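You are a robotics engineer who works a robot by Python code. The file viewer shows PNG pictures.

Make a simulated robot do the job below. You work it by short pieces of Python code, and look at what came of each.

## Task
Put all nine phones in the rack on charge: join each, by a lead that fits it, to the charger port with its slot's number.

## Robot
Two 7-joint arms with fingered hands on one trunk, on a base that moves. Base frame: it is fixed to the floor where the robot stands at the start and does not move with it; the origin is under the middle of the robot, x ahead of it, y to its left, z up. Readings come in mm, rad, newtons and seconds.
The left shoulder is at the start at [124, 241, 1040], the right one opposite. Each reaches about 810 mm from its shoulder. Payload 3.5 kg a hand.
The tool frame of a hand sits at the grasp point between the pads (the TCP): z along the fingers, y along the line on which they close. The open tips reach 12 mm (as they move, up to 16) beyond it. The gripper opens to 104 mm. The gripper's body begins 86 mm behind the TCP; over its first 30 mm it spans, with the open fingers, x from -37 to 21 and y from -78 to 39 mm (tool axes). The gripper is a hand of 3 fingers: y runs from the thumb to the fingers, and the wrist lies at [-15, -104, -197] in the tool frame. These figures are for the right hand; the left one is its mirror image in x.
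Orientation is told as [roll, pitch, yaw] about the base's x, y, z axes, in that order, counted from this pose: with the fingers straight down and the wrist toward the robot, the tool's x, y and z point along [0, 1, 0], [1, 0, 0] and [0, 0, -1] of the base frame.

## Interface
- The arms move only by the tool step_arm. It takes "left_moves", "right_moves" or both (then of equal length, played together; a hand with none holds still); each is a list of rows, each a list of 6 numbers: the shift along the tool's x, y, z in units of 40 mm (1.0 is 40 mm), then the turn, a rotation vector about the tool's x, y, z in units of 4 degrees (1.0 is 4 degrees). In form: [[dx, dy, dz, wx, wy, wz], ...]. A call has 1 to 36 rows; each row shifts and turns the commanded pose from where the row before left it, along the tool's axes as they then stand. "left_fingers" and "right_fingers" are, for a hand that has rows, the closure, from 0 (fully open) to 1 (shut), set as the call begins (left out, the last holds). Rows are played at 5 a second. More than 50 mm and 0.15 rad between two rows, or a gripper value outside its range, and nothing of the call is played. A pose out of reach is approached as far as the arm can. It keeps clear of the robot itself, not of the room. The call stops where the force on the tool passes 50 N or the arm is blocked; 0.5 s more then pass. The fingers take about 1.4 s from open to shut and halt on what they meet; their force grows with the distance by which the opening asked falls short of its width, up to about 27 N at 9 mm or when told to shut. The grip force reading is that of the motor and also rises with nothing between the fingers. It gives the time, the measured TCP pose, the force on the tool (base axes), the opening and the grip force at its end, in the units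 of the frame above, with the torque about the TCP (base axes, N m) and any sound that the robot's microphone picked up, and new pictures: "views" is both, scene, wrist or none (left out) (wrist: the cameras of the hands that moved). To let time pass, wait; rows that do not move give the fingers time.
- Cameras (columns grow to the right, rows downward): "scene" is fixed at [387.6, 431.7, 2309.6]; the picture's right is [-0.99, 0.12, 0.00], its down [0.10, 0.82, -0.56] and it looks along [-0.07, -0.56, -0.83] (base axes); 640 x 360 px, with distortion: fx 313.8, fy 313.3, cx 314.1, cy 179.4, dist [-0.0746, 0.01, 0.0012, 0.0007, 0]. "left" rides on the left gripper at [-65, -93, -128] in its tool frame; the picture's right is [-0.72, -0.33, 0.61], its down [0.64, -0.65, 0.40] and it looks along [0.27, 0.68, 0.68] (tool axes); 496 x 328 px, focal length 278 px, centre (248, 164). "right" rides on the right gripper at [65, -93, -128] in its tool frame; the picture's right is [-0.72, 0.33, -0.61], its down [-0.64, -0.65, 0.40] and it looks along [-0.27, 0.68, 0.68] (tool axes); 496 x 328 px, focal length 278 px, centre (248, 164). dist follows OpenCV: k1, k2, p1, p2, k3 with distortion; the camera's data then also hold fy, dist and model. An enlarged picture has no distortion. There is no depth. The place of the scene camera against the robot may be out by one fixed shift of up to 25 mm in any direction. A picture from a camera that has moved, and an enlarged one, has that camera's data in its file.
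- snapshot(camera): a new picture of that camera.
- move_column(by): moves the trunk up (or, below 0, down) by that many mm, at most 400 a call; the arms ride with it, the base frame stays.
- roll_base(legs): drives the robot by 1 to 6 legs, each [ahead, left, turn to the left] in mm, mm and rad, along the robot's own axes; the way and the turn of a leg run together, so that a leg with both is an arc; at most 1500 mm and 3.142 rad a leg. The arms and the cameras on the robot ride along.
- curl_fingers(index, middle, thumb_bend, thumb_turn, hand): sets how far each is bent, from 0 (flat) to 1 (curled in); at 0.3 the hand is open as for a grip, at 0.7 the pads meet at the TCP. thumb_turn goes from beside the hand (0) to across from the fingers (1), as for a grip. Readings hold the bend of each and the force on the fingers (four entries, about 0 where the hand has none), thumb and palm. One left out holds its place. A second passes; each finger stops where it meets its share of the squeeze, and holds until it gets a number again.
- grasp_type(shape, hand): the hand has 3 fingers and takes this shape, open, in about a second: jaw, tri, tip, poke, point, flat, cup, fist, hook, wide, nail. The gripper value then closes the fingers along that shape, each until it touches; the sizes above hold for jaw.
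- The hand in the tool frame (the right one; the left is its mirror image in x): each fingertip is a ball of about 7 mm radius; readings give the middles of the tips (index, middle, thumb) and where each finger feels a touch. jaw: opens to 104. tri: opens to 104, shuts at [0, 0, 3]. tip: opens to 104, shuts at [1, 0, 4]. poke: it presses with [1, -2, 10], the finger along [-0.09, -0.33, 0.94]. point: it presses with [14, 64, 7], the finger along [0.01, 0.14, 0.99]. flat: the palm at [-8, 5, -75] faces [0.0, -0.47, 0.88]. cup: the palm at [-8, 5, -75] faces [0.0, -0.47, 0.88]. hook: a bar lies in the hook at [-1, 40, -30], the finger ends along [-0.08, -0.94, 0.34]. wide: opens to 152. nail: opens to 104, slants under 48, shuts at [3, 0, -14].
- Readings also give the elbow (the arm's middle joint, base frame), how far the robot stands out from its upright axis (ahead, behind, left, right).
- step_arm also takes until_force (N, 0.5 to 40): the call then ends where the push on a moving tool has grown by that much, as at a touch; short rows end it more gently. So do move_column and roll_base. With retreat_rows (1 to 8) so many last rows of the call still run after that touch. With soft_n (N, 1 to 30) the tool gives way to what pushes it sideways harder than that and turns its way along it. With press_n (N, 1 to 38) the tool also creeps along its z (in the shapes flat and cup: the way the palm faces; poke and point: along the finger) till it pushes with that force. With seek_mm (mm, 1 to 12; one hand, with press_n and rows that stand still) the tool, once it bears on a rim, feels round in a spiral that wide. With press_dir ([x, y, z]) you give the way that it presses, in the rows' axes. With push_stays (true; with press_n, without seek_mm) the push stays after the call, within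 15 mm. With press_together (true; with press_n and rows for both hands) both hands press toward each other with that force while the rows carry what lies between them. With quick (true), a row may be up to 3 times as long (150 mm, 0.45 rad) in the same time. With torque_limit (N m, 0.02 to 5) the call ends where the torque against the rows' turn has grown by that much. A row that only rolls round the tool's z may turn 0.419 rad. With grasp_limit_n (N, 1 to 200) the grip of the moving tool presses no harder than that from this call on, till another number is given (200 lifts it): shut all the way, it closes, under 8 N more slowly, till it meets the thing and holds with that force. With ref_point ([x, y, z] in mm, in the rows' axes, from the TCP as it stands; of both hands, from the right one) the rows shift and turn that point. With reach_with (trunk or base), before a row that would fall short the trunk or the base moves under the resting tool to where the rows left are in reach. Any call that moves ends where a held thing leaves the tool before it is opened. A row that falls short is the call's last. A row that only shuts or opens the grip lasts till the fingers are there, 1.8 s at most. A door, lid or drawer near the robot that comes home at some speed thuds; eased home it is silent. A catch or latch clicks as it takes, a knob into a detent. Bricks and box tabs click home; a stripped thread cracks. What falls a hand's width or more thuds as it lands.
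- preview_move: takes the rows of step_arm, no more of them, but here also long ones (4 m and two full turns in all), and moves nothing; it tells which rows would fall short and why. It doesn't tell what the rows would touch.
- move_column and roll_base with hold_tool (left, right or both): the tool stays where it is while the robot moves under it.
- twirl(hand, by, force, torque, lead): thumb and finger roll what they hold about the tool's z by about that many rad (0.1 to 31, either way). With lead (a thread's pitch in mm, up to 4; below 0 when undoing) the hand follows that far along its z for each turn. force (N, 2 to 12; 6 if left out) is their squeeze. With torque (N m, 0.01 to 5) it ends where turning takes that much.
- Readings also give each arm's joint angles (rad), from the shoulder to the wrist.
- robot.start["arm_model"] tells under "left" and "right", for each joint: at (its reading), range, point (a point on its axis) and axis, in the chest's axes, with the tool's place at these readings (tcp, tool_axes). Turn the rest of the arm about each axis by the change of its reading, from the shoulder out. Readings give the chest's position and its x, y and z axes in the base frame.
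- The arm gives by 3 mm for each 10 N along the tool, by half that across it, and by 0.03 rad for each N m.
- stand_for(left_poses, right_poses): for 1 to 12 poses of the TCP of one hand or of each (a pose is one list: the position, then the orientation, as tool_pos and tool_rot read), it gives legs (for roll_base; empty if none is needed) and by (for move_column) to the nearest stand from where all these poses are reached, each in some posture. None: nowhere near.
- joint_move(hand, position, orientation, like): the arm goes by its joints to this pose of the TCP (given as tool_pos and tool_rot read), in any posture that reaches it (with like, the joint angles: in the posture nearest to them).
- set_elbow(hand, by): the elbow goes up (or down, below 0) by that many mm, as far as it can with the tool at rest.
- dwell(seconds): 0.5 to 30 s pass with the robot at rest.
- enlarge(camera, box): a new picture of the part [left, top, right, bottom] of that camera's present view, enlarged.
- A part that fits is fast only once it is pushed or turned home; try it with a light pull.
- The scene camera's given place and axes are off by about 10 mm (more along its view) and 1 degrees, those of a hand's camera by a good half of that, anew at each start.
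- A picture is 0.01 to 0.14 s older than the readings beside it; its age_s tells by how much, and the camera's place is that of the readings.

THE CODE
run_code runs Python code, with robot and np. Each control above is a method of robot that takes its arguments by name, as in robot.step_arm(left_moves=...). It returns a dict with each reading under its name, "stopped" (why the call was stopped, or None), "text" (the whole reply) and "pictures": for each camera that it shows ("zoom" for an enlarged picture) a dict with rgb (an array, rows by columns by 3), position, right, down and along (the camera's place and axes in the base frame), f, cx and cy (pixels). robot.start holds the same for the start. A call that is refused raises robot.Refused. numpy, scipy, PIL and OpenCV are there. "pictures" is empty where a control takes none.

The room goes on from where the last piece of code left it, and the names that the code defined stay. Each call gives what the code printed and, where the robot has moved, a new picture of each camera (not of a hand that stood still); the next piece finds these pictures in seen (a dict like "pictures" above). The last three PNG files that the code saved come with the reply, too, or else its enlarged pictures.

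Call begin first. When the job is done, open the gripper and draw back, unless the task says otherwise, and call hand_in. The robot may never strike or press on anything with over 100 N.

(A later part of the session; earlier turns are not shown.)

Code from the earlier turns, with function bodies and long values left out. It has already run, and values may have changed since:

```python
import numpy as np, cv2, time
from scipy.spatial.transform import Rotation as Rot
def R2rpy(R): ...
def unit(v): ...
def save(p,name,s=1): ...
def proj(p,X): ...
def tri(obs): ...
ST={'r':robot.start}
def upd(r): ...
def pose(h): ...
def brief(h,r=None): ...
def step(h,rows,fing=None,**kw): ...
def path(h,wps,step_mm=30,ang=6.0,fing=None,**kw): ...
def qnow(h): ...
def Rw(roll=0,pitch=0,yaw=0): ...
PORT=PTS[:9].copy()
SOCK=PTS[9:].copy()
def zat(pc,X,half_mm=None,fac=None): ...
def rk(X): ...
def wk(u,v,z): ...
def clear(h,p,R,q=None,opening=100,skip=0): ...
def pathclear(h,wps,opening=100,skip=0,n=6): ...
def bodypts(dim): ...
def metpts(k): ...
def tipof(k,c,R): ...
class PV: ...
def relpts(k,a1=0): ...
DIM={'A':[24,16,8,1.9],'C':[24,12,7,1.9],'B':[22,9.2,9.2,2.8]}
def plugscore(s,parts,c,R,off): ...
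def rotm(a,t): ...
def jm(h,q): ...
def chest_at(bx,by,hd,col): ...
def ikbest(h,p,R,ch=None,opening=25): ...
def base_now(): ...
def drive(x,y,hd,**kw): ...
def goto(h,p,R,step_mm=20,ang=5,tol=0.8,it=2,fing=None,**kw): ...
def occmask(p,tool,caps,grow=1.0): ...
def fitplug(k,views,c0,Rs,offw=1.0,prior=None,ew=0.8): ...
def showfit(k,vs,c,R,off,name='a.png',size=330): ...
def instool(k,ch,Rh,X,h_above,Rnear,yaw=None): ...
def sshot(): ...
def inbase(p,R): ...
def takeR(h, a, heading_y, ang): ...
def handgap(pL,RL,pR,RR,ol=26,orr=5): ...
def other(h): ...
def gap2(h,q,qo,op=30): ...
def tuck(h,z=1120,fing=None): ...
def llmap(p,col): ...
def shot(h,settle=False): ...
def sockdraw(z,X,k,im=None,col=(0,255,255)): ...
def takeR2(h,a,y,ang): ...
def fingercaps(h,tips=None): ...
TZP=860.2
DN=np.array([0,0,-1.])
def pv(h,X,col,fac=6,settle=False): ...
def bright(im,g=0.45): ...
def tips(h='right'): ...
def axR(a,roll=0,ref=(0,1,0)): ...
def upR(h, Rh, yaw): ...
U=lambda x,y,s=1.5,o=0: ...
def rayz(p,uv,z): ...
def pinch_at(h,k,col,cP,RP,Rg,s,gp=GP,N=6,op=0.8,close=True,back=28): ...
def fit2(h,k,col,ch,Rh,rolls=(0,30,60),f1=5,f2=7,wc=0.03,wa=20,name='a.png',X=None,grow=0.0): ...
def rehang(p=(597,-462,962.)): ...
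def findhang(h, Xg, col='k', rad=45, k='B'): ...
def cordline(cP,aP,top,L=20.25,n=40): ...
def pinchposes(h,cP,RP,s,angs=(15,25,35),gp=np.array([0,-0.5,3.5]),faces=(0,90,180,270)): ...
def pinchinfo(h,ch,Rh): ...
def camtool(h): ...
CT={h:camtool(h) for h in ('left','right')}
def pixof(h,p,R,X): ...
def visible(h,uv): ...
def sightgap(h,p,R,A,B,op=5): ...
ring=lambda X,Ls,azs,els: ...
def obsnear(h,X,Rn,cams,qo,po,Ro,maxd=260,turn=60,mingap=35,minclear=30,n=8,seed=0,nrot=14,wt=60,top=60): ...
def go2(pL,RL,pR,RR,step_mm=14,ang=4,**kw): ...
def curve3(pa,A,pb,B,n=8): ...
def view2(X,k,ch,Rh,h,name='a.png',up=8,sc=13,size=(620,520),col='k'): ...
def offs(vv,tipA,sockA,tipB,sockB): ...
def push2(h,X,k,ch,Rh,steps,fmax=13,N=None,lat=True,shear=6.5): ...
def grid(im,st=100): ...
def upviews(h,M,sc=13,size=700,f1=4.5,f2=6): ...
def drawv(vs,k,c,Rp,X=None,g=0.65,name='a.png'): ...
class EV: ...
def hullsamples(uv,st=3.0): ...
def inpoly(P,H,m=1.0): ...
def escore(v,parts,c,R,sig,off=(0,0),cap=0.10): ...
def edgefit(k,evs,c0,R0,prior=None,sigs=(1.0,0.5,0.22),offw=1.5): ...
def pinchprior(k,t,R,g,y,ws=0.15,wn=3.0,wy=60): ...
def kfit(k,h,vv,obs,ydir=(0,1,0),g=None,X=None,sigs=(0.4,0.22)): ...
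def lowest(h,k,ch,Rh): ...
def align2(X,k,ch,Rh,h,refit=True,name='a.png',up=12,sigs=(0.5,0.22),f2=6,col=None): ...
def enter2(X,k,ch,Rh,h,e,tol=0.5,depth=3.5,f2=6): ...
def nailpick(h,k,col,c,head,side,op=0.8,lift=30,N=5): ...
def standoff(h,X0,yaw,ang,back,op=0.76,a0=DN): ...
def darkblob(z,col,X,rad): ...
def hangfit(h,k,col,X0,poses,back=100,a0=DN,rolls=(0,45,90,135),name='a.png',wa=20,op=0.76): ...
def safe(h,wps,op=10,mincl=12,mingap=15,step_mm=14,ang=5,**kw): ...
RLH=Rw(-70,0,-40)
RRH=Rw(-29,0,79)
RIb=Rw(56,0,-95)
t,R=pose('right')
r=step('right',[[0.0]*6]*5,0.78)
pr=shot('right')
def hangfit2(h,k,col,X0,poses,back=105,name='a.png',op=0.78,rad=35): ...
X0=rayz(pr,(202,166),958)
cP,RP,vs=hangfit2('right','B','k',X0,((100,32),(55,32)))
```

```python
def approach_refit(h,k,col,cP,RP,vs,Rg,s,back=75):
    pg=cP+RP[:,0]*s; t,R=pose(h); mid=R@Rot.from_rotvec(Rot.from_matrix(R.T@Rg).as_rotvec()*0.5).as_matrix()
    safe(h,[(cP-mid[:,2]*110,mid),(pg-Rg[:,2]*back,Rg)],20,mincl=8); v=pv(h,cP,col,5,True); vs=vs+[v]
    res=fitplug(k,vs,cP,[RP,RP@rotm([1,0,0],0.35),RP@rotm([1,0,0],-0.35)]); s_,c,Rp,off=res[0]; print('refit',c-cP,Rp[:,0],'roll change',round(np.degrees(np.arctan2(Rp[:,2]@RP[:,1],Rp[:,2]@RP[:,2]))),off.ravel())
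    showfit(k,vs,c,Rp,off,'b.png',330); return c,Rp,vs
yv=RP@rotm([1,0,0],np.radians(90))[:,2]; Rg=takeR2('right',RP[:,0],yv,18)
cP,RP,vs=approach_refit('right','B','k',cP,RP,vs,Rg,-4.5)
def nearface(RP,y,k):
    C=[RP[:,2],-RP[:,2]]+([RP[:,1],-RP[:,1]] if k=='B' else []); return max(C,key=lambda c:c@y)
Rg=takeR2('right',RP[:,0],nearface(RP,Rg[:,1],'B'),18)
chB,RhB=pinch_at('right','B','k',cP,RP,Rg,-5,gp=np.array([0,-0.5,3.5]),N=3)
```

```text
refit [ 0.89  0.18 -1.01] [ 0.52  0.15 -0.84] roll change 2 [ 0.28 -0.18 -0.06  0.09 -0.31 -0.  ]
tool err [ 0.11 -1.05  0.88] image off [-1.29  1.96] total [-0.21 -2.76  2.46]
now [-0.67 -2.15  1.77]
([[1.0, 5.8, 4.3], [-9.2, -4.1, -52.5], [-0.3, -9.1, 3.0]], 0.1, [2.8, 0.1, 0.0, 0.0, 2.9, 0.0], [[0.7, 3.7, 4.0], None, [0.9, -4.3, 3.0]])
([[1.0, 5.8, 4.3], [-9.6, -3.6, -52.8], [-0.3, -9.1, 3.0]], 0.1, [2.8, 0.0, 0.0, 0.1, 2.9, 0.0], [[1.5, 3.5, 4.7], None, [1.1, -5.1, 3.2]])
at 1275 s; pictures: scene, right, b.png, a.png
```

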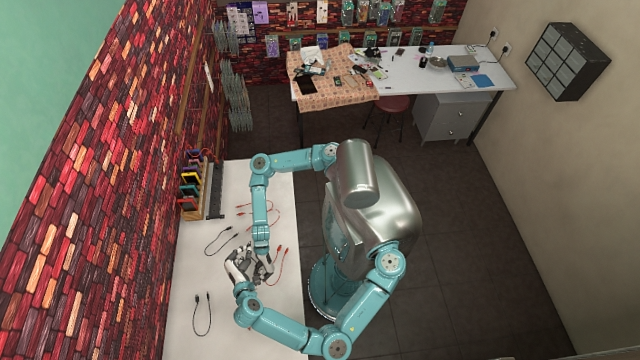

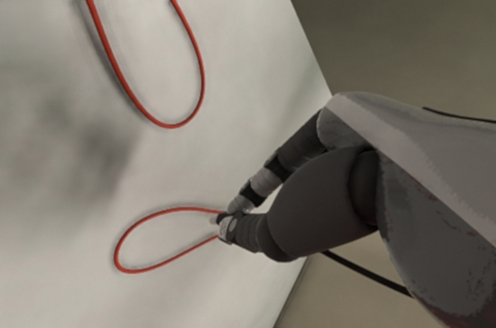

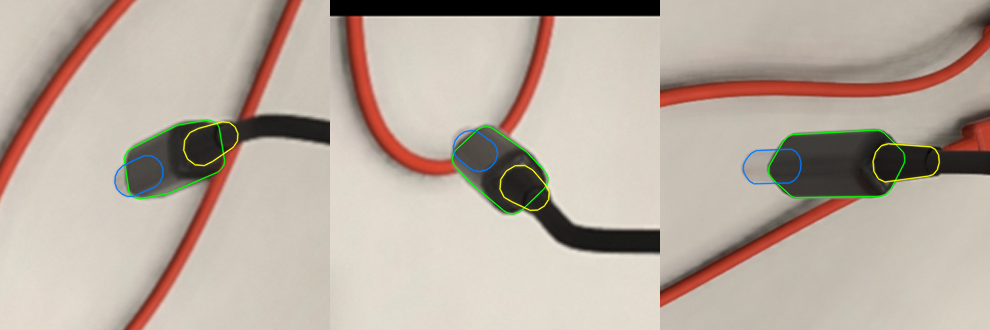

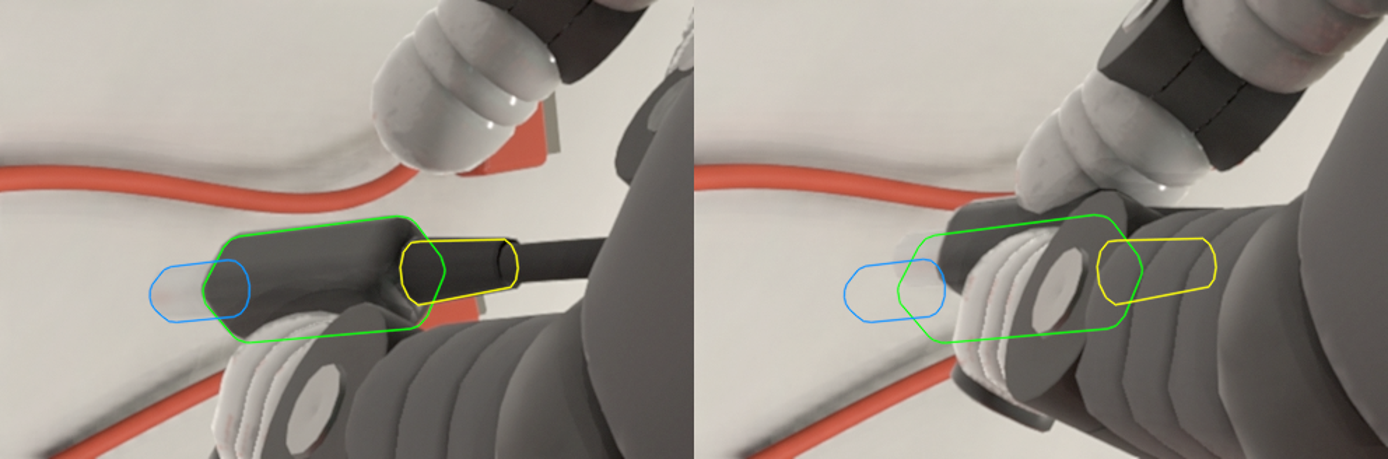

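```python
def tomeasure(k,col,ch,Rh,yaw=15,rolls=(0,20,-20)):
    safe('right',[inbase([490,-80,1020],RRH),inbase([490,-160,1060],RRH)],grasp_limit_n=5); print(tips())
    safe('left',[inbase([498,7,1200],RLH),inbase([518,7,1080],RIb)])
    hd=np.degrees(base_now()[2]); Rt=upR('right',Rh,yaw+hd); Xt=inbase([508,-143,TZP],Rt)[0]; pt=Xt+[0,0,28]-Rt@tipof(k,ch,Rh)
    safe('right',[(inbase([490,-175,1020],Rt)[0],Rt),(pt,Rt)]); print(tips(),tips('left'))
    ch,Rh,im=fit2('right',k,col,ch,Rh,rolls=rolls,wc=0.08,wa=60); pinchinfo('right',ch,Rh); return ch,Rh
chB=np.array([1.2,-0.7,7.5]); RhB=axR([0.2,-0.05,0.98],0,[0,1,0])
chB,RhB=tomeasure('B','k',chB,RhB)
```

```text
([[1.0, 5.8, 4.3], [-9.1, -3.2, -56.0], [0.5, -8.1, 3.0]], 0.1, [4.5, 0.1, 0.0, 0.0, 4.8, 0.1], [[1.4, 4.1, 3.9], None, [1.0, -5.6, 2.9]])
([[1.0, 5.8, 4.3], [-9.1, -3.2, -56.0], [0.5, -8.1, 3.0]], 0.1, [4.5, 0.0, 0.0, 0.0, 4.6, 0.0], [[1.7, 3.7, 3.9], None, [0.9, -4.7, 3.7]]) ([[-1.1, 7.4, 3.9], [8.1, -2.2, -59.1], [-0.3, -6.6, 3.3]], 0.9, [7.2, 0.1, 0.1, 0.0, 7.1, 0.1], [[-1.3, 4.4, 4.5], None, [-0.2, -4.8, 3.3]])
-120.7 in hand [ 0.48 -0.24  7.22] axis [0.21 0.05 0.98] thick [-0.98  0.06  0.21] [0.07 0.25 0.13 0.15]
-120.2 in hand [ 0.49 -0.15  7.26] axis [0.21 0.05 0.98] thick [-0.94  0.28  0.19] [0.07 0.29 0.07 0.21]
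-117.2 in hand [ 0.49 -0.31  6.98] axis [0.21 0.04 0.98] thick [-0.94 -0.29  0.21] [0.09 0.02 0.06 0.01]
pinch centre in plug frame [-3.5 -0.7 -1. ] pinch line [0.15 0.99 0.04]
at 1291 s; pictures: scene, right, left, a.png
```

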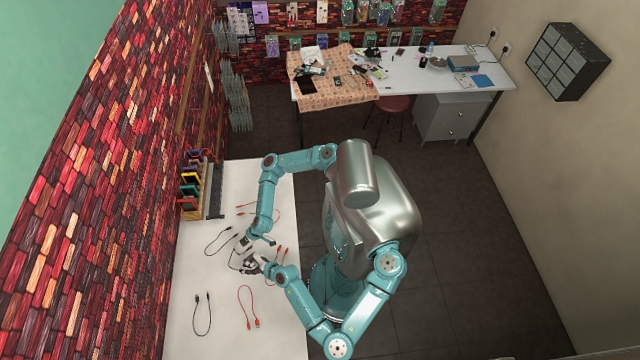

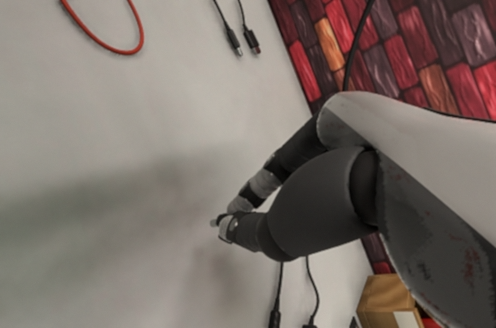

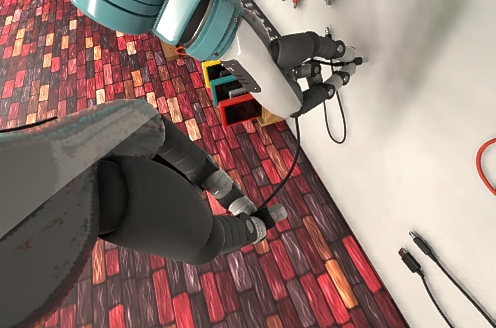

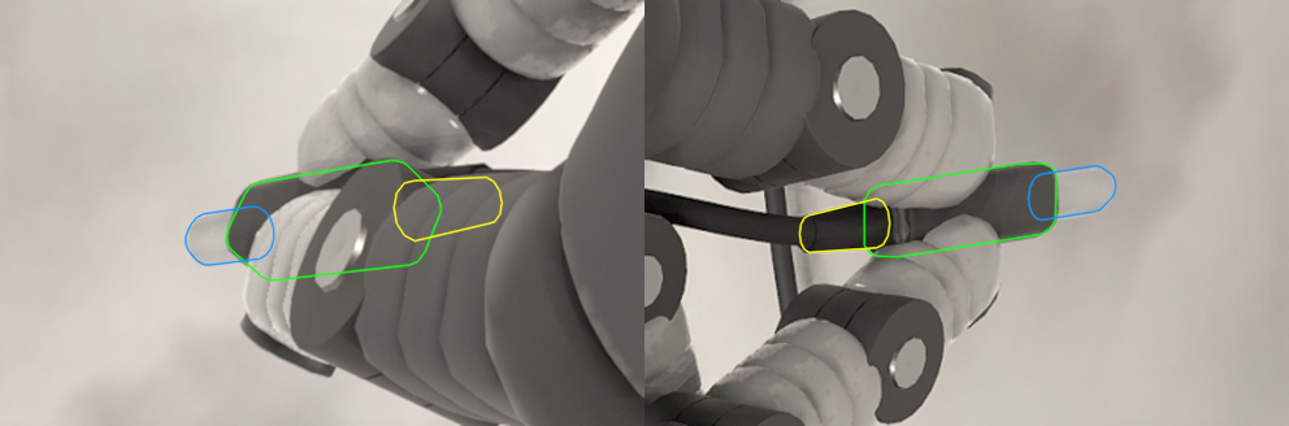

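```python
X=SOCK[6].copy()
def standtable(h,p,R,stands):
    row=[]
    for by,hd,col in stands:
        res=ikbest(h,p,R,chest_at(102,by,hd,col)); row.append(None if res is None else (round(float(res[0]),2),round(float(res[1][5]),2)))
    return row
for yaw in (-20,-10,0,10,20):
    Rs=upR('right',RhB,yaw); ps=X-[0,0,12]-Rs@tipof('B',chB,RhB)
    print(yaw,'clear',[round(clear('right',ps+[0,0,dz],Rs,None,op),1) for dz,op in ((0,5),(10,5),(10,16),(25,16))],(rk(ps+Rs@CT['right']['o'])-rk(X)).round(),standtable('right',ps,Rs,[(-450,0.25,380),(-520,0.25,380),(-520,0.25,320),(-450,0.4,380),(-520,0.4,380),(-580,0.4,380)]))
```

```text
-20 clear [np.float64(3.1), np.float64(11.9), np.float64(10.3), np.float64(17.4)] [-53. 113. 136.] [None, None, None, (0.45, -1.22), None, None]
-10 clear [np.float64(3.1), np.float64(13.1), np.float64(12.8), np.float64(19.6)] [-72. 102. 136.] [None, None, None, (0.64, -1.27), (0.39, -1.18), None]
0 clear [np.float64(3.1), np.float64(13.1), np.float64(12.8), np.float64(21.3)] [-89.  88. 136.] [None, None, None, (0.74, -1.26), (0.59, -1.23), None]
10 clear [np.float64(3.1), np.float64(13.1), np.float64(12.4), np.float64(17.2)] [-103.   72.  136.] [None, None, (0.44, -1.19), (0.8, -1.16), (0.69, -1.21), (0.44, -1.12)]
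20 clear [np.float64(3.1), np.float64(9.4), np.float64(7.9), np.float64(13.5)] [-114.   53.  136.] [None, None, (0.52, -1.16), (0.81, -1.14), (0.73, -1.14), (0.55, -1.11)]
at 1291 s; pictures: none, as the robot has not moved
```

```python
Rs=upR('right',RhB,5); t,R=pose('right')
safe('right',[(inbase([500,-150,1090],R)[0],R)]); safe('left',[inbase([500,20,1130],RIb)]); drive(102,-480,0.36); r=upd(robot.move_column(by=-40)); COL=340; print(tips(),tips('left'),pose('right')[0],pose('left')[0])
ps=X+[0,0,3]-Rs@tipof('B',chB,RhB)
wps=[(ps+[-150,0,80],Rs),(ps+[0,0,70],Rs),(ps,Rs)]; e,cl,qS=pathclear('right',wps,5); print(e,cl,qS,rk(ps+Rs@CT['right']['o'])-rk(X))
oo=obsnear('left',X,pose('left')[1],ring(X,(300,360),(0,10,20),(10,16,22)),qS,ps,Rs,turn=75,mingap=35,maxd=255,top=150,n=6)
```

```text
base [105.4, -492.5, 0.362] None
([[1.0, 5.8, 4.3], [-9.1, -3.2, -56.0], [0.5, -8.1, 3.0]], 0.1, [4.5, 0.1, 0.0, 0.1, 4.7, 0.0], [[1.8, 4.5, 4.0], None, [2.3, -5.1, 2.6]]) ([[-1.1, 7.4, 3.9], [8.1, -2.2, -59.1], [-0.3, -6.6, 3.3]], 0.9, [7.3, 0.0, 0.1, 0.1, 7.2, 0.0], [[-1.2, 3.9, 3.8], None, [-1.3, -4.5, 3.0]]) [ 625.5 -458.5 1053.1] [ 567.  -295.6 1092.4]
0.06231855783687462 16.905631236701954 [ 1.45  0.57 -1.11  0.84  0.76 -1.25  0.46] [-96.08  80.35 151.48]
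434 {'turn': 360, 'gap': 268, 'far': 108, 'reach': 150}
at 1299 s; pictures: scene, right, left
```

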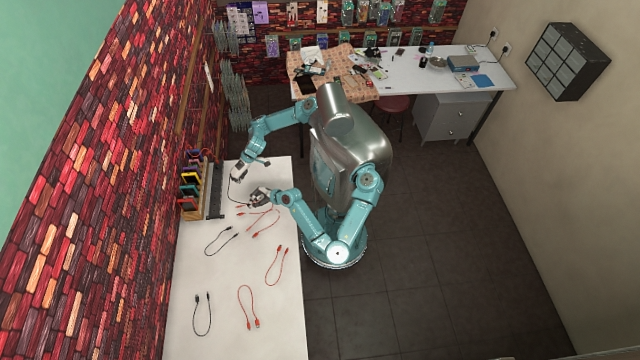

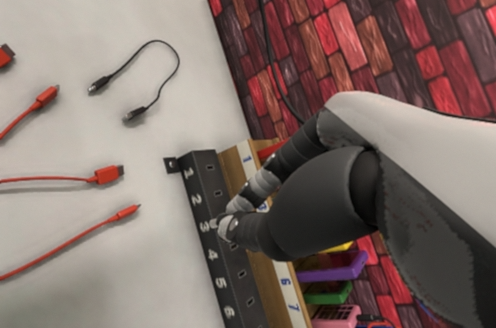

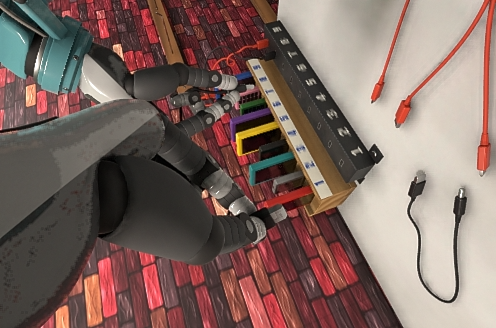

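```python
oo=obsnear('left',X,pose('left')[1],ring(X,(300,360),(12,22,32),(10,16,22)),qS,ps,Rs,turn=75,mingap=35,maxd=265,top=600,n=6)
```

```text
0 score -0.19 [ 700. -576. 1086.] [ 69. -10. -87.] cam [-337.  128.   63.] turn 20 sep 19 gap 67 38 cl 148 jm 0.17 pix [360. 220.] d 213
1 score -0.3 [ 707. -560. 1089.] [ 62. -23. -82.] cam [-337.  128.   63.] turn 25 sep 19 gap 57 41 cl 142 jm 0.19 pix [360. 220.] d 213
2 score -0.49 [ 703. -544. 1118.] [ 78. -16. -79.] cam [-337.  128.   63.] turn 27 sep 19 gap 42 36 cl 161 jm 0.17 pix [400. 150.] d 236
3 score -0.49 [ 722. -509. 1078.] [ 59. -20. -63.] cam [-337.  128.   63.] turn 24 sep 19 gap 36 36 cl 125 jm 0.16 pix [330. 130.] d 219
4 score -0.49 [ 722. -476. 1031.] [ 39. -20. -46.] cam [-337.  128.   63.] turn 36 sep 19 gap 57 57 cl 109 jm 0.16 pix [280.  90.] d 224
5 score -0.6 [ 713. -544. 1087.] [ 53. -35. -75.] cam [-337.  128.   63.] turn 36 sep 19 gap 46 44 cl 137 jm 0.2 pix [360. 220.] d 213
355 {'turn': 360, 'gap': 401, 'far': 54, 'reach': 179, 'armgap': 2}
at 1299 s; pictures: none, as the robot has not moved
```

```python
pO,RO=oo[0]
print(pathclear('left',[(pO+[-70,90,10],RO),(pO,RO)],10)[:2],pathclear('right',[(ps+[-130,30,100],Rs),(ps+[0,0,90],Rs)],5)[:2],handgap(pO+[-70,90,10],RO,ps+[-130,30,100],Rs,10,5)[0],handgap(pO+[-20,40,0],RO,ps+[0,0,90],Rs,10,5)[0])
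r=go2(pO+[-70,110,10],RO,ps+[-130,30,100],Rs); r=go2(pO+[-20,50,0],RO,ps+[0,0,90],Rs); r=goto('right',ps+[0,0,37],Rs,8,it=1); safe('left',[(pO,RO)],mingap=20); brief('right'); print(tips(),tips('left'))
pl=shot('left',True); pr=shot('right'); za=zat(pr,X+[0,0,25],fac=3); zb=zat(pl,X+[0,0,25],fac=4); t,R=pose('right')
save(np.hstack([sockdraw(z,X,'B',PV(z,'k').draw('B',t+R@chB,R@RhB,(0,0))) for z in (za,zb)]),'a.png',1.4)
```

```text
(np.float64(0.015496267439876374), np.float64(147.6910970662662)) (np.float64(0.06381765105151163), np.float64(31.14946558869474)) 88.27934285691421 134.35169846664243
stopped stopped in row 8 (left hand): the held thing left the tool; the commanded pose is now the measured one
right t 1310.1 pos [ 883.4 -627.3 1056.2] rpy [-11.9   2.8   5.1] F [ 0.2 -0.5  0.1] w 0.1 gf 5.0 stop None
([[2.3, 5.8, 4.1], [-9.1, -3.2, -56.0], [0.2, -8.2, 2.5]], 0.1, [5.0, 0.0, 0.0, 0.1, 5.0, 0.0], [[1.4, 4.1, 5.0], None, [-0.6, -5.2, 2.3]]) ([[-3.4, 5.2, 3.7], [8.2, -2.7, -58.0], [0.8, -4.8, 3.2]], 0.1, [0.0, 0.0, 0.0, 0.0, 0.1, 0.1], [[-0.9, 4.1, 2.8], None, [-1.1, -4.2, 3.1]])
at 1311 s; pictures: scene, right, left, a.png
```

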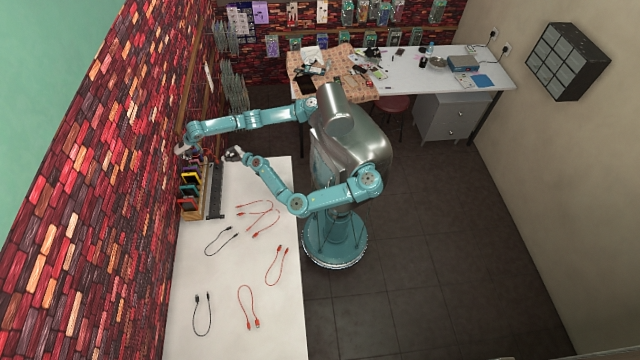

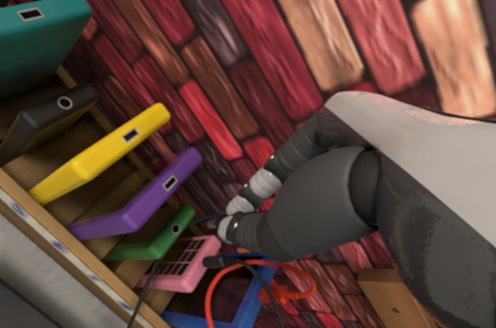

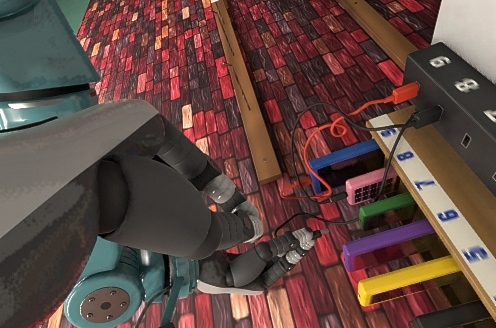

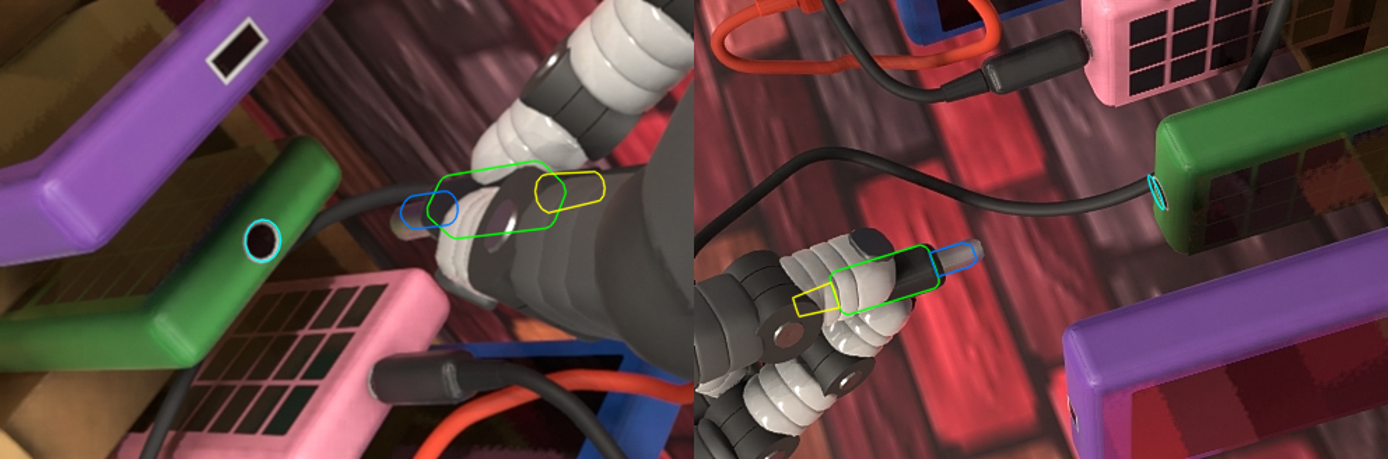

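```python
a=zat(pl,wk(20,-240,910),fac=2.2)['rgb']; b=zat(sshot(),wk(30,-230,930),fac=8)['rgb'][:328]; c=zat(pl,wk(90,-230,1080),fac=2)['rgb']
save(np.hstack([bright(a,0.7),bright(b,0.7),bright(c,0.7)]),'a.png',1)
```

```text
at 1311 s; pictures: a.png
```

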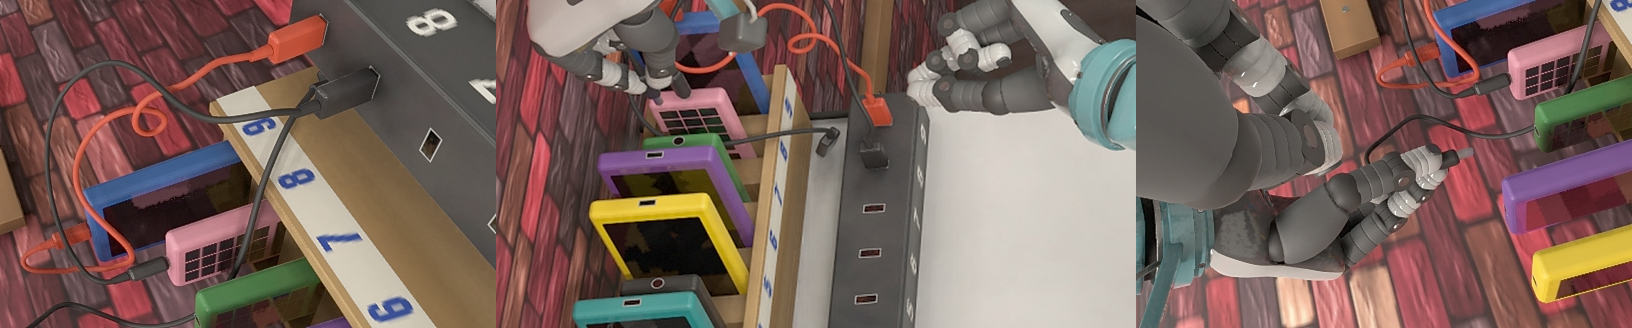

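```python
r=step('left',[[0.0]*6]*3,0.76); safe('left',[(np.array([600,-400,1060.]),pose('left')[1])])
t,R=pose('right'); ims=[]
for p,Rn in [(np.array([865,-615,1110.]),R),(np.array([815,-590,1180.]),Rw(10,-10,10)),(np.array([760,-560,1240.]),Rw(30,-10,15))]:
    safe('right',[(p,Rn)],step_mm=8,ang=3,until_force=2.5); print(tips()[2],ST['r']['right_wrist_force']); ims.append(bright(zat(sshot(),wk(30,-210,990),fac=6)['rgb'][:328,70:570],0.75))
save(np.hstack(ims),'a.png',1)
```

```text
[5.0, 0.0, 0.1, 0.1, 5.0, 0.0] [-0.1, -0.2, 0.7]
[4.9, 0.0, 0.1, 0.1, 5.0, 0.0] [-0.3, -0.3, 0.2]
[4.8, 0.0, 0.0, 0.0, 5.0, 0.1] [1.5, 0.1, 0.0]
at 1327 s; pictures: scene, right, left, a.png
```

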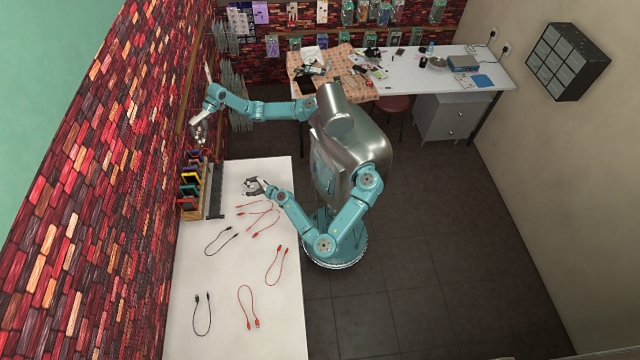

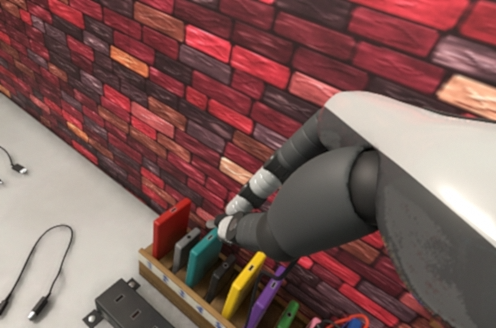

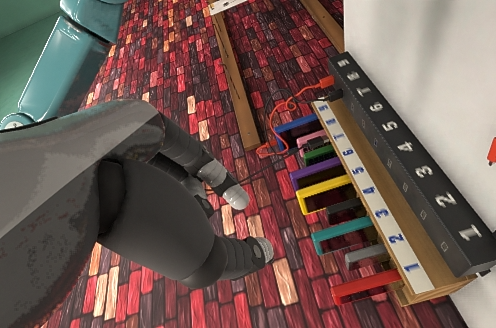

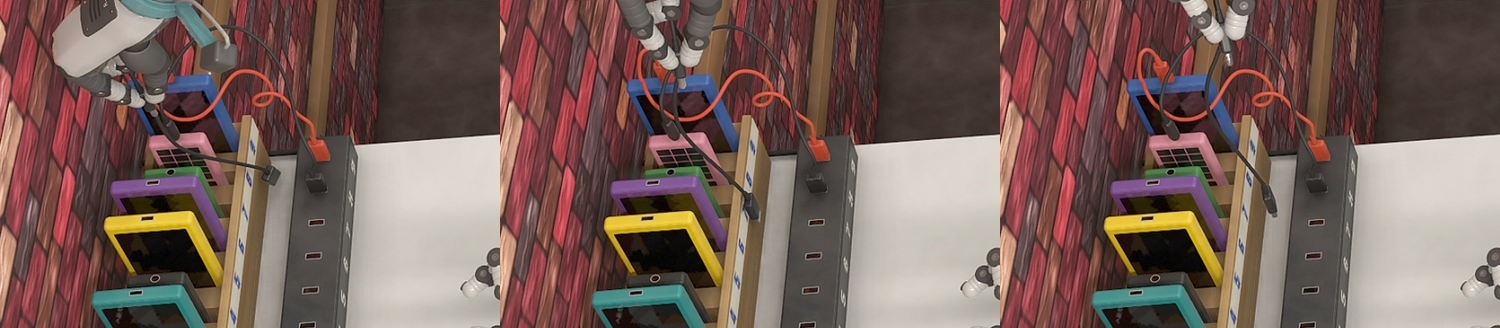

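```python
r=tuck('left',1060); safe('right',[(np.array([620,-540,1250.]),Rw(50,-10,20))],step_mm=10,ang=3)
drive(102,-580,0.0,hold_tool='right'); brief('right'); print(tips(),qnow('right')); upd(robot.dwell(seconds=3))
pl=shot('left'); zs=zat(sshot(),np.array([630,-580,1000.]),fac=6); save(np.hstack([pl['rgb'],zs['rgb'][:328]]),'a.png',1.3)
```

```text
base [99.3, -580.0, 0.009] None
right t 1341.1 pos [ 619.2 -533.3 1248.9] rpy [49.9 -9.9 20.5] F [-0.1  0.1  0.1] w 0.1 gf 4.9 stop None
([[2.1, 4.8, 3.2], [-9.1, -3.2, -56.0], [0.2, -8.2, 2.5]], 0.1, [4.9, 0.0, 0.1, 0.1, 4.9, 0.0], [[1.1, 4.2, 4.0], None, [-0.7, -5.1, 3.5]]) [ 1.2   0.18 -0.48  1.7   1.09 -1.36  0.88]
at 1344 s; pictures: scene, right, left, a.png
```

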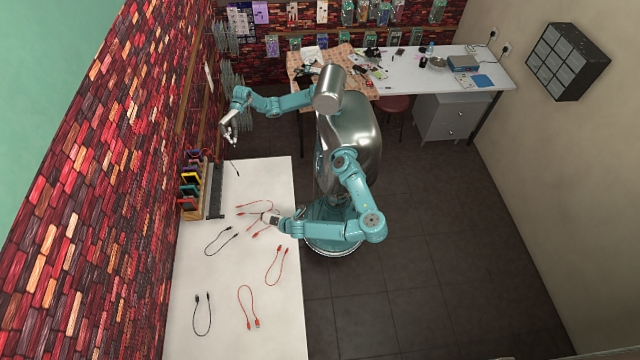

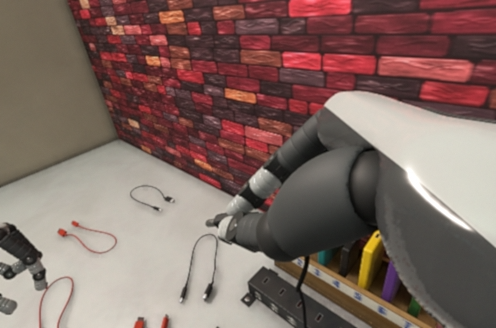

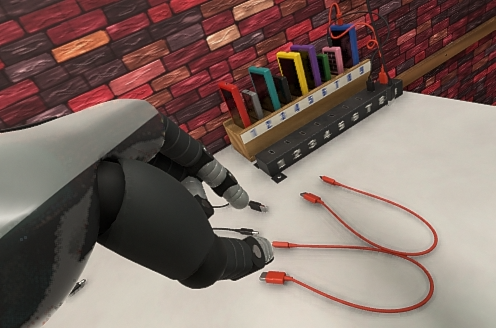

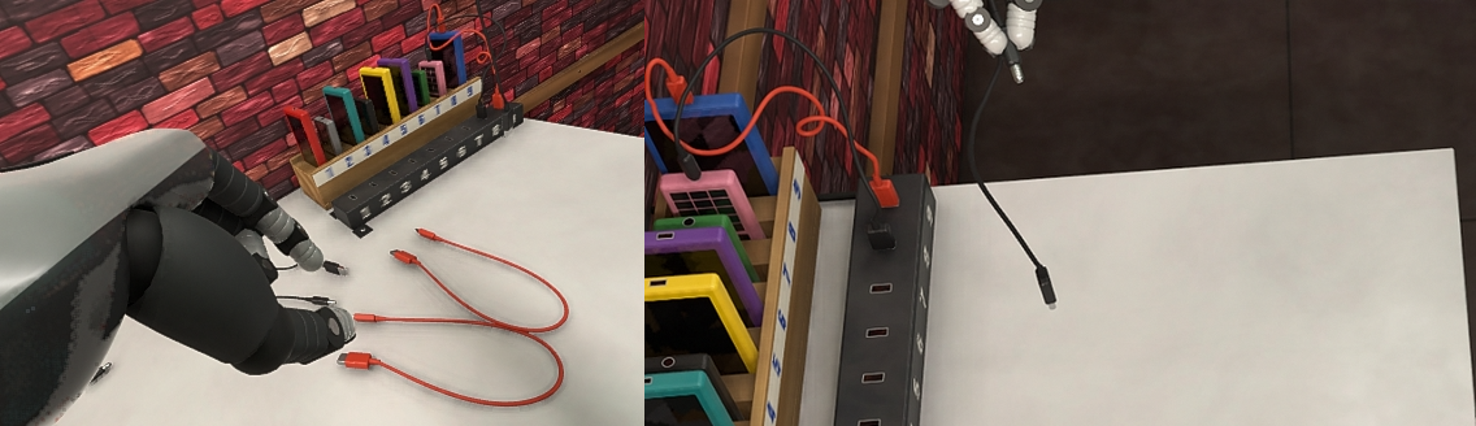

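```python
X0,res=tri([(pl,(391,91)),(zs,(308,219))]); print(X0,res)
safe('left',[(X0+[-110,130,130],takeR('left',DN,-70,35))])
cP,RP,vs=hangfit2('left','A','k',X0,((-60,32),(-110,32)),rad=25)
def leftopts(cP,RP,ang=57,s=-2.5,deltas=(0,15,-15,30,-30,42,-42)):
    out=[]; q0=qnow('left')
    for d in sorted(deltas,key=abs):
        for f in (0,180):
            Rg=takeR2('left',RP[:,0],RP@rotm([1,0,0],np.radians(f+d))[:,2],ang); yaw=np.degrees(np.arctan2(Rg[1,1],Rg[0,1]))
            if not(yaw<-10 or yaw>170): continue
            t,R=pose('left'); mid=R@Rot.from_rotvec(Rot.from_matrix(R.T@Rg).as_rotvec()*0.5).as_matrix()
            e,cl,q=pathclear('left',[(cP-mid[:,2]*110,mid),(cP-Rg[:,2]*70,Rg),(cP,Rg)],20)
            if e<2 and cl>10 and jm('left',q)>0.15: print(len(out),'delta',d,'rpy',np.round(np.degrees(R2rpy(Rg))),'cl',round(cl),'jm',round(jm('left',q),2),'gap',round(gap2('left',q,qnow('right'))),q); out.append(Rg)
    return out
opts=leftopts(cP,RP)
```

```text
[ 648.95 -565.78  964.16] [0.4 0.4]
standoff 0.0 182 62 [ 1.25  0.24 -1.18  1.92  0.55 -1.51  0.16]
standoff 0.0 179 57 [ 1.26  0.58 -1.08  1.82  1.46 -1.08 -1.03]
-919.6 [ 668.2  -542.27  968.99] [-0.23  0.78 -0.58] face 164 [ 2.44 -0.99 -1.76  1.66]
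-917.9 [ 667.78 -543.84  967.62] [ 0.28  0.95 -0.15] face 154 [ 0.59 -0.24 -0.5   0.36]
-917.0 [ 665.58 -543.97  970.78] [ 0.15  0.88 -0.45] face 161 [ 0.84 -0.24 -0.6   0.37]
0 delta 30 rpy [ 74.  53. -53.] cl 77 jm 0.31 gap 85 [ 1.48 -0.09 -1.85  1.28  0.59 -1.57 -0.35]
1 delta 42 rpy [ 57.  54. -73.] cl 81 jm 0.41 gap 78 [ 1.5   0.01 -1.76  1.37  0.7  -1.48 -0.52]
at 1353 s; pictures: scene, left, a.png
```

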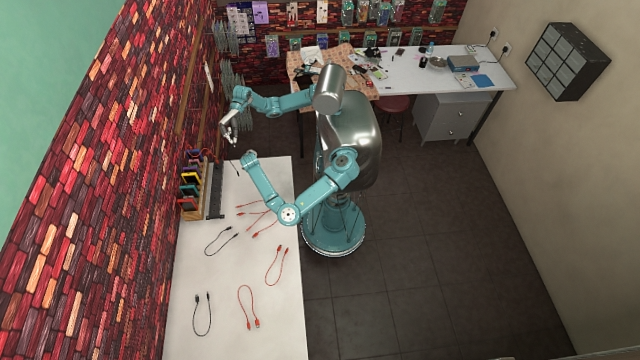

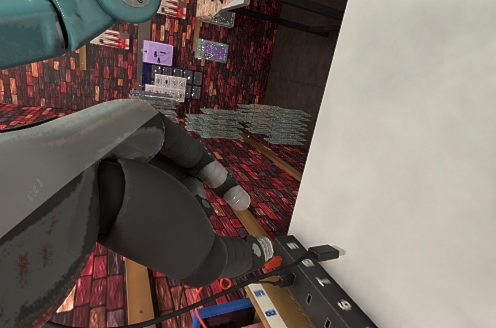

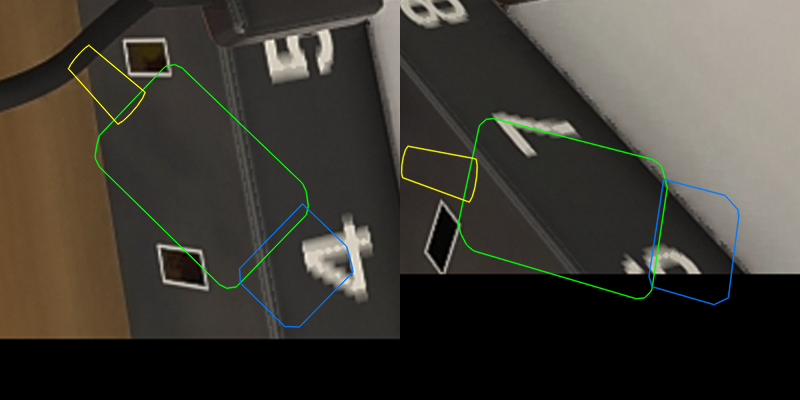

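```python
t,R=pose('left'); safe('left',[(t+[-90,60,0],R)]); t,R=pose('right'); d=np.array([-85,20,-12.]); safe('right',[(t+d,R)],step_mm=7); upd(robot.dwell(seconds=3))
X0=X0+d; cP,RP,vs=hangfit2('left','A','k',X0,((-110,30),(-65,30)),rad=20); opts=leftopts(cP,RP)
```

```text
standoff 0.0 172 50 [ 1.15  0.73 -1.05  2.16  1.37 -1.1  -0.82]
standoff 0.0 172 53 [ 1.19  0.38 -1.21  2.27  0.58 -1.6   0.27]
-687.3 [ 568.98 -546.6   947.97] [ 0.01  0.   -1.  ] face 18 [-0.03 -0.26  0.1   0.37]
-687.2 [ 569.42 -546.72  947.73] [ 0.01  0.   -1.  ] face 18 [-0.01 -0.52  0.19  0.48]
-687.1 [ 568.98 -546.68  948.07] [ 0.01 -0.   -1.  ] face 18 [ 0.1  -0.23  0.11  0.39]
0 delta 0 rpy [  57.    1. -162.] cl 78 jm 0.31 gap 164 [ 1.03  0.49 -1.07  1.28  2.1  -1.36 -2.69]
1 delta -15 rpy [  57.    1. -147.] cl 78 jm 0.45 gap 160 [ 1.07  0.67 -1.28  1.56  2.19 -0.92 -2.55]
2 delta -30 rpy [  58.    1. -132.] cl 78 jm 0.69 gap 157 [ 1.17  0.77 -1.5   1.78  2.11 -0.49 -2.31]
3 delta 42 rpy [ 57.  -1. -24.] cl 77 jm 0.18 gap 41 [ 1.64 -0.19 -2.16  1.64  0.7  -1.82  1.22]
4 delta -42 rpy [  58.    0. -120.] cl 78 jm 0.58 gap 152 [ 1.47  0.76 -1.94  1.93  1.18 -0.04 -1.16]
at 1365 s; pictures: scene, right, left, a.png
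```

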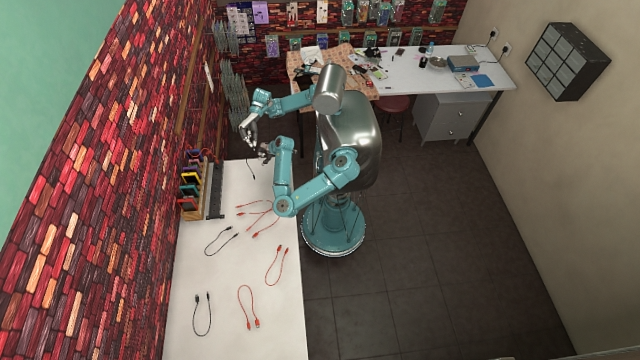

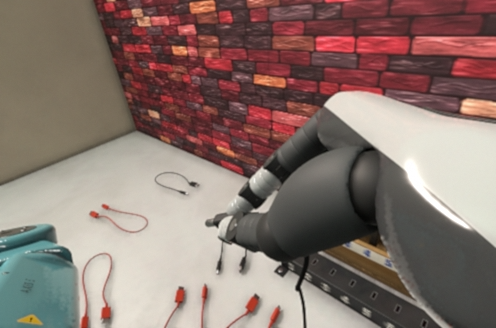

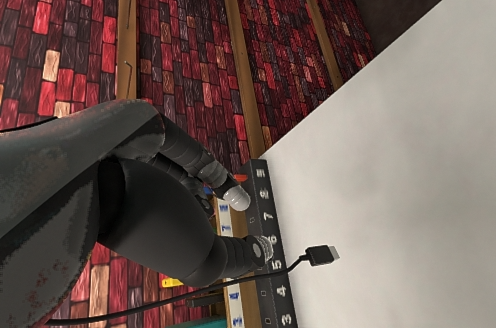

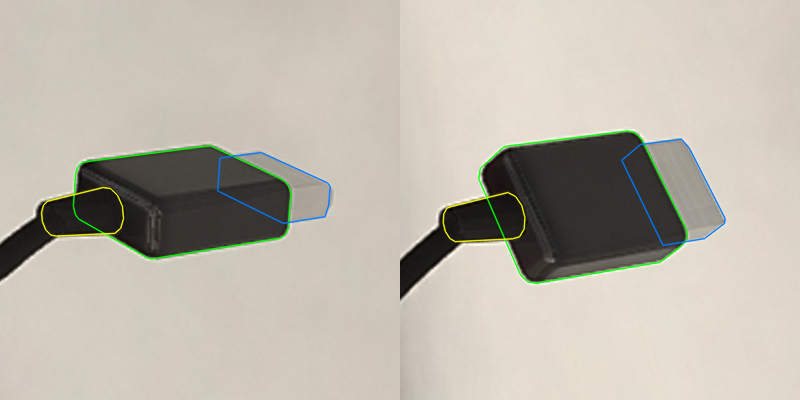

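```python
Rg=takeR2('left',RP[:,0],rotm([0,0,1],np.radians(22))@nearface(RP,np.array([-1,0,0.]),'A'),60); print(np.degrees(R2rpy(Rg)))
cP,RP,vs=approach_refit('left','A','k',cP,RP,vs[:2],Rg,-2.5,back=70) if False else (cP,RP,vs)
t,R=pose('left'); mid=R@Rot.from_rotvec(Rot.from_matrix(R.T@Rg).as_rotvec()*0.5).as_matrix(); safe('left',[(cP-mid[:,2]*110,mid),(cP-Rg[:,2]*80,Rg)],20)
chA,RhA=pinch_at('left','A','k',cP,RP,Rg,-3,gp=np.array([-0.5,-0.8,3.6]),N=3,op=0.75); print(qnow('left'))
```

```text
[  60.43    0.61 -140.25]
tool err [-1.39 -0.44 -0.63] image off [-0.71 -0.19] total [-1.01 -0.09 -1.14]
now [-1.14 -0.24  0.08]
([[-0.8, 8.0, 5.3], [9.8, -3.5, -52.7], [-0.5, -11.5, 2.8]], 0.0, [4.2, 0.0, 0.1, 0.1, 4.2, 0.0], [[-0.8, 3.1, 5.6], None, [0.5, -4.5, 3.4]])
([[-0.8, 8.0, 5.3], [9.3, -3.5, -52.9], [-0.5, -11.5, 2.8]], 0.0, [4.2, 0.1, 0.0, 0.0, 4.2, 0.1], [[-1.1, 2.7, 5.4], None, [0.3, -5.1, 2.5]])
[ 1.06  0.75 -1.32  1.71  2.18 -0.71 -2.5 ]
at 1378 s; pictures: scene, left, a.png
```

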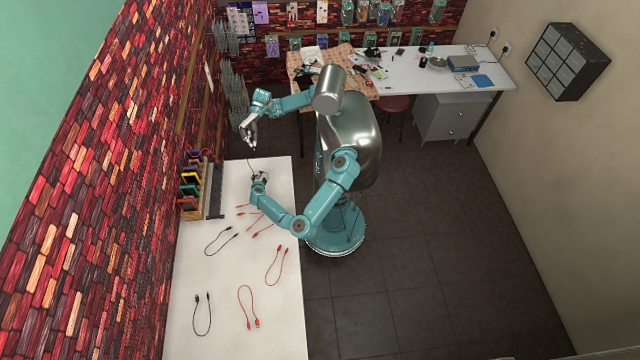

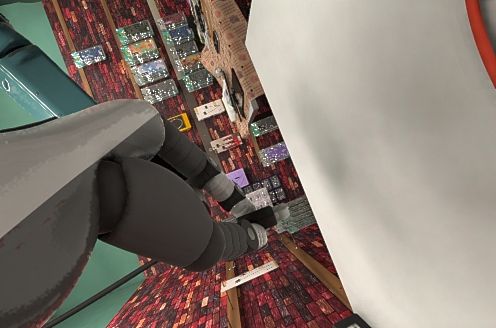

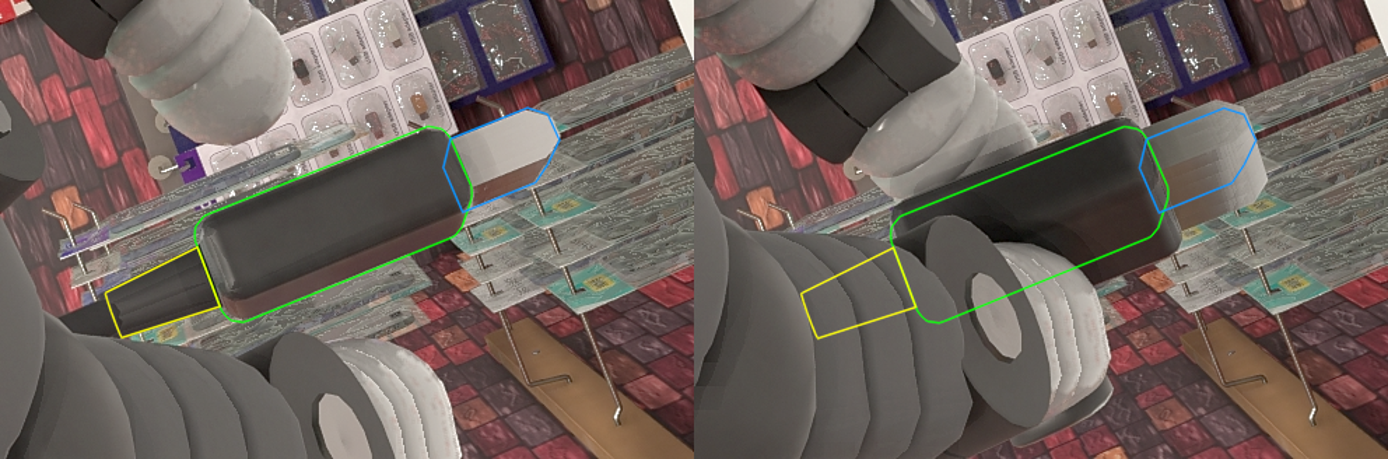

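```python
r=step('left',[[0.0]*6]*3,None,grasp_limit_n=6)
chA=np.array([-2.8,-1.7,5.6]); RhA=axR([-0.866,0,0.5],90,[0,1,0]); print(RhA)
safe('right',[(np.array([560,-620,1170.]),Rw(45,-12,20)),(np.array([590,-690,1060.]),Rw(35,-15,23))],step_mm=10,ang=3)
X=PORT[6].copy(); pI,RI=instool('A',chA,RhA,X,3,Rw(57,0,-92))
safe('left',[(np.array([600,-545,950.]),RI)],step_mm=10,ang=3); print(qnow('left'),tips('left'),tips())
e,cl,qI=pathclear('left',[(pI+[-50,0,40],RI),(pI+[0,0,30],RI),(pI,RI)],5); print(e,cl,qI)
oo=obsnear('right',X,pose('right')[1],ring(X,(250,290),(-40,-50),(22,28)),qI,pI,RI,turn=50,mingap=50,maxd=190,minclear=50,top=100,n=4)
```

```text
[[-0.87 -0.5  -0.  ]
 [ 0.    0.   -1.  ]
 [ 0.5  -0.87 -0.  ]]
[ 0.61  0.55 -0.99  2.04  0.24 -0.75 -0.69] ([[-0.8, 8.0, 5.3], [9.3, -2.1, -58.0], [-1.1, -10.1, 2.9]], 0.3, [6.8, 0.0, 0.0, 0.1, 6.8, 0.0], [[-0.3, 2.7, 5.1], None, [-0.5, -5.3, 2.4]]) ([[2.1, 4.8, 3.2], [-9.1, -3.2, -56.0], [0.2, -8.2, 2.5]], 0.1, [5.0, 0.0, 0.0, 0.1, 4.9, 0.0], [[1.1, 3.7, 3.9], None, [-0.2, -4.8, 3.2]])
4.412553754066491e-05 18.686981637408962 [ 1.06  0.09 -1.18  1.02  0.68 -0.34 -0.99]
0 score 2.23 [ 702. -787.  933.] [ 32. -14.  21.] cam [-182. -226.  154.] turn 4 sep 83 gap 106 101 cl 61 jm 0.96 pix [166. 130.] d 181
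1 score 2.12 [ 755. -799.  895.] [ 14. -20.  20.] cam [-157. -195.  101.] turn 23 sep 83 gap 124 118 cl 48 jm 0.89 pix [96. 60.] d 174
2 score 2.1 [ 672. -782.  913.] [33. -4. 29.] cam [-182. -226.  154.] turn 12 sep 83 gap 104 99 cl 51 jm 0.85 pix [216.  90.] d 188
3 score 2.09 [ 679. -773.  936.] [ 29. -16.  14.] cam [-218. -191.  154.] turn 13 sep 73 gap 96 92 cl 68 jm 0.95 pix [166. 130.] d 181
71 {'turn': 268, 'gap': 7, 'clear': 138, 'far': 36}
at 1388 s; pictures: scene, right, left
```

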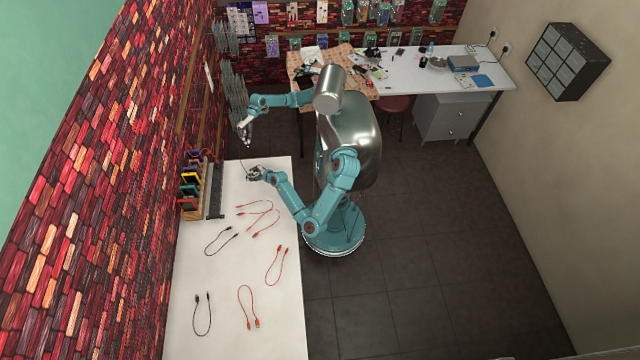

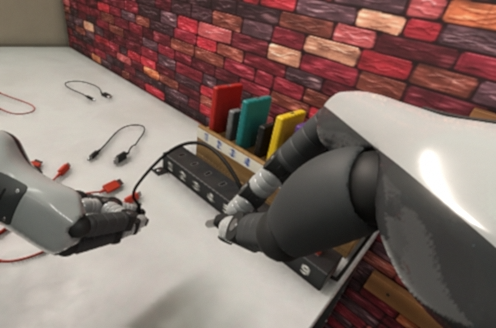

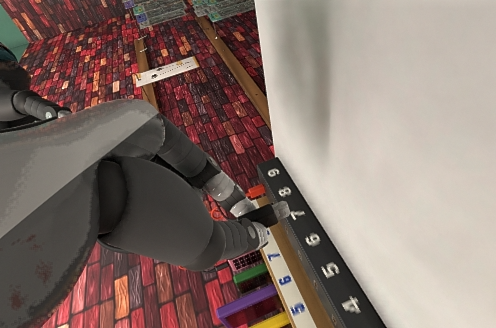

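```python
def efit(h,k,ch,Rh,das=(0,-8,8),f2=6,name='a.png'):
    t,R=pose(h); vv=upviews(h,t+R@ch,f2=f2); t,R=vv[0]['tool']; evs=[EV(v,v['tool'],h) for v in vv]; f=np.array(ST['r'][h+'_fingertips']); g=np.array([-0.6 if h=='left' else 0.5,-1.2,3.7]); out=[]
    for da in das:
        Q=rotm([0,1,0],np.radians(da)); c0=t+R@(g+Q@(ch-g)); R0_=R@Q@Rh
        res=edgefit(k,evs,c0,R0_,lambda c_,R_: 0.15*np.sum((c_-c0)**2)+30*np.sum((R_-R0_)**2),sigs=(0.8,0.45,0.22),offw=2.5); out.append(res); print(da,round(res[0],1),R.T@(res[1]-t),R.T@res[2][:,0],res[3].ravel())
    s,c,Rp,off=min(out,key=lambda a:a[0]); drawv(vv,k,c,Rp,name=name); ch,Rh=R.T@(c-t),R.T@Rp; pinchinfo(h,ch,Rh); return ch,Rh,vv
chA2,RhA2,vv=efit('left','A',chA,RhA)
```

```text
0 -44.9 [-4.56 -1.12  6.61] [-0.92 -0.05  0.39] [0.43 0.47 0.08 0.43]
-8 -44.3 [-4.38 -1.39  6.67] [-0.92 -0.04  0.39] [0.69 0.58 0.08 0.64]
8 -40.8 [-4.56 -0.47  7.56] [-0.92 -0.04  0.4 ] [ 0.27  0.12 -0.67  0.07]
pinch centre in plug frame [-4.3  0.9  0.1] pinch line [-0.01 -0.14 -0.99]
at 1388 s; pictures: a.png
```

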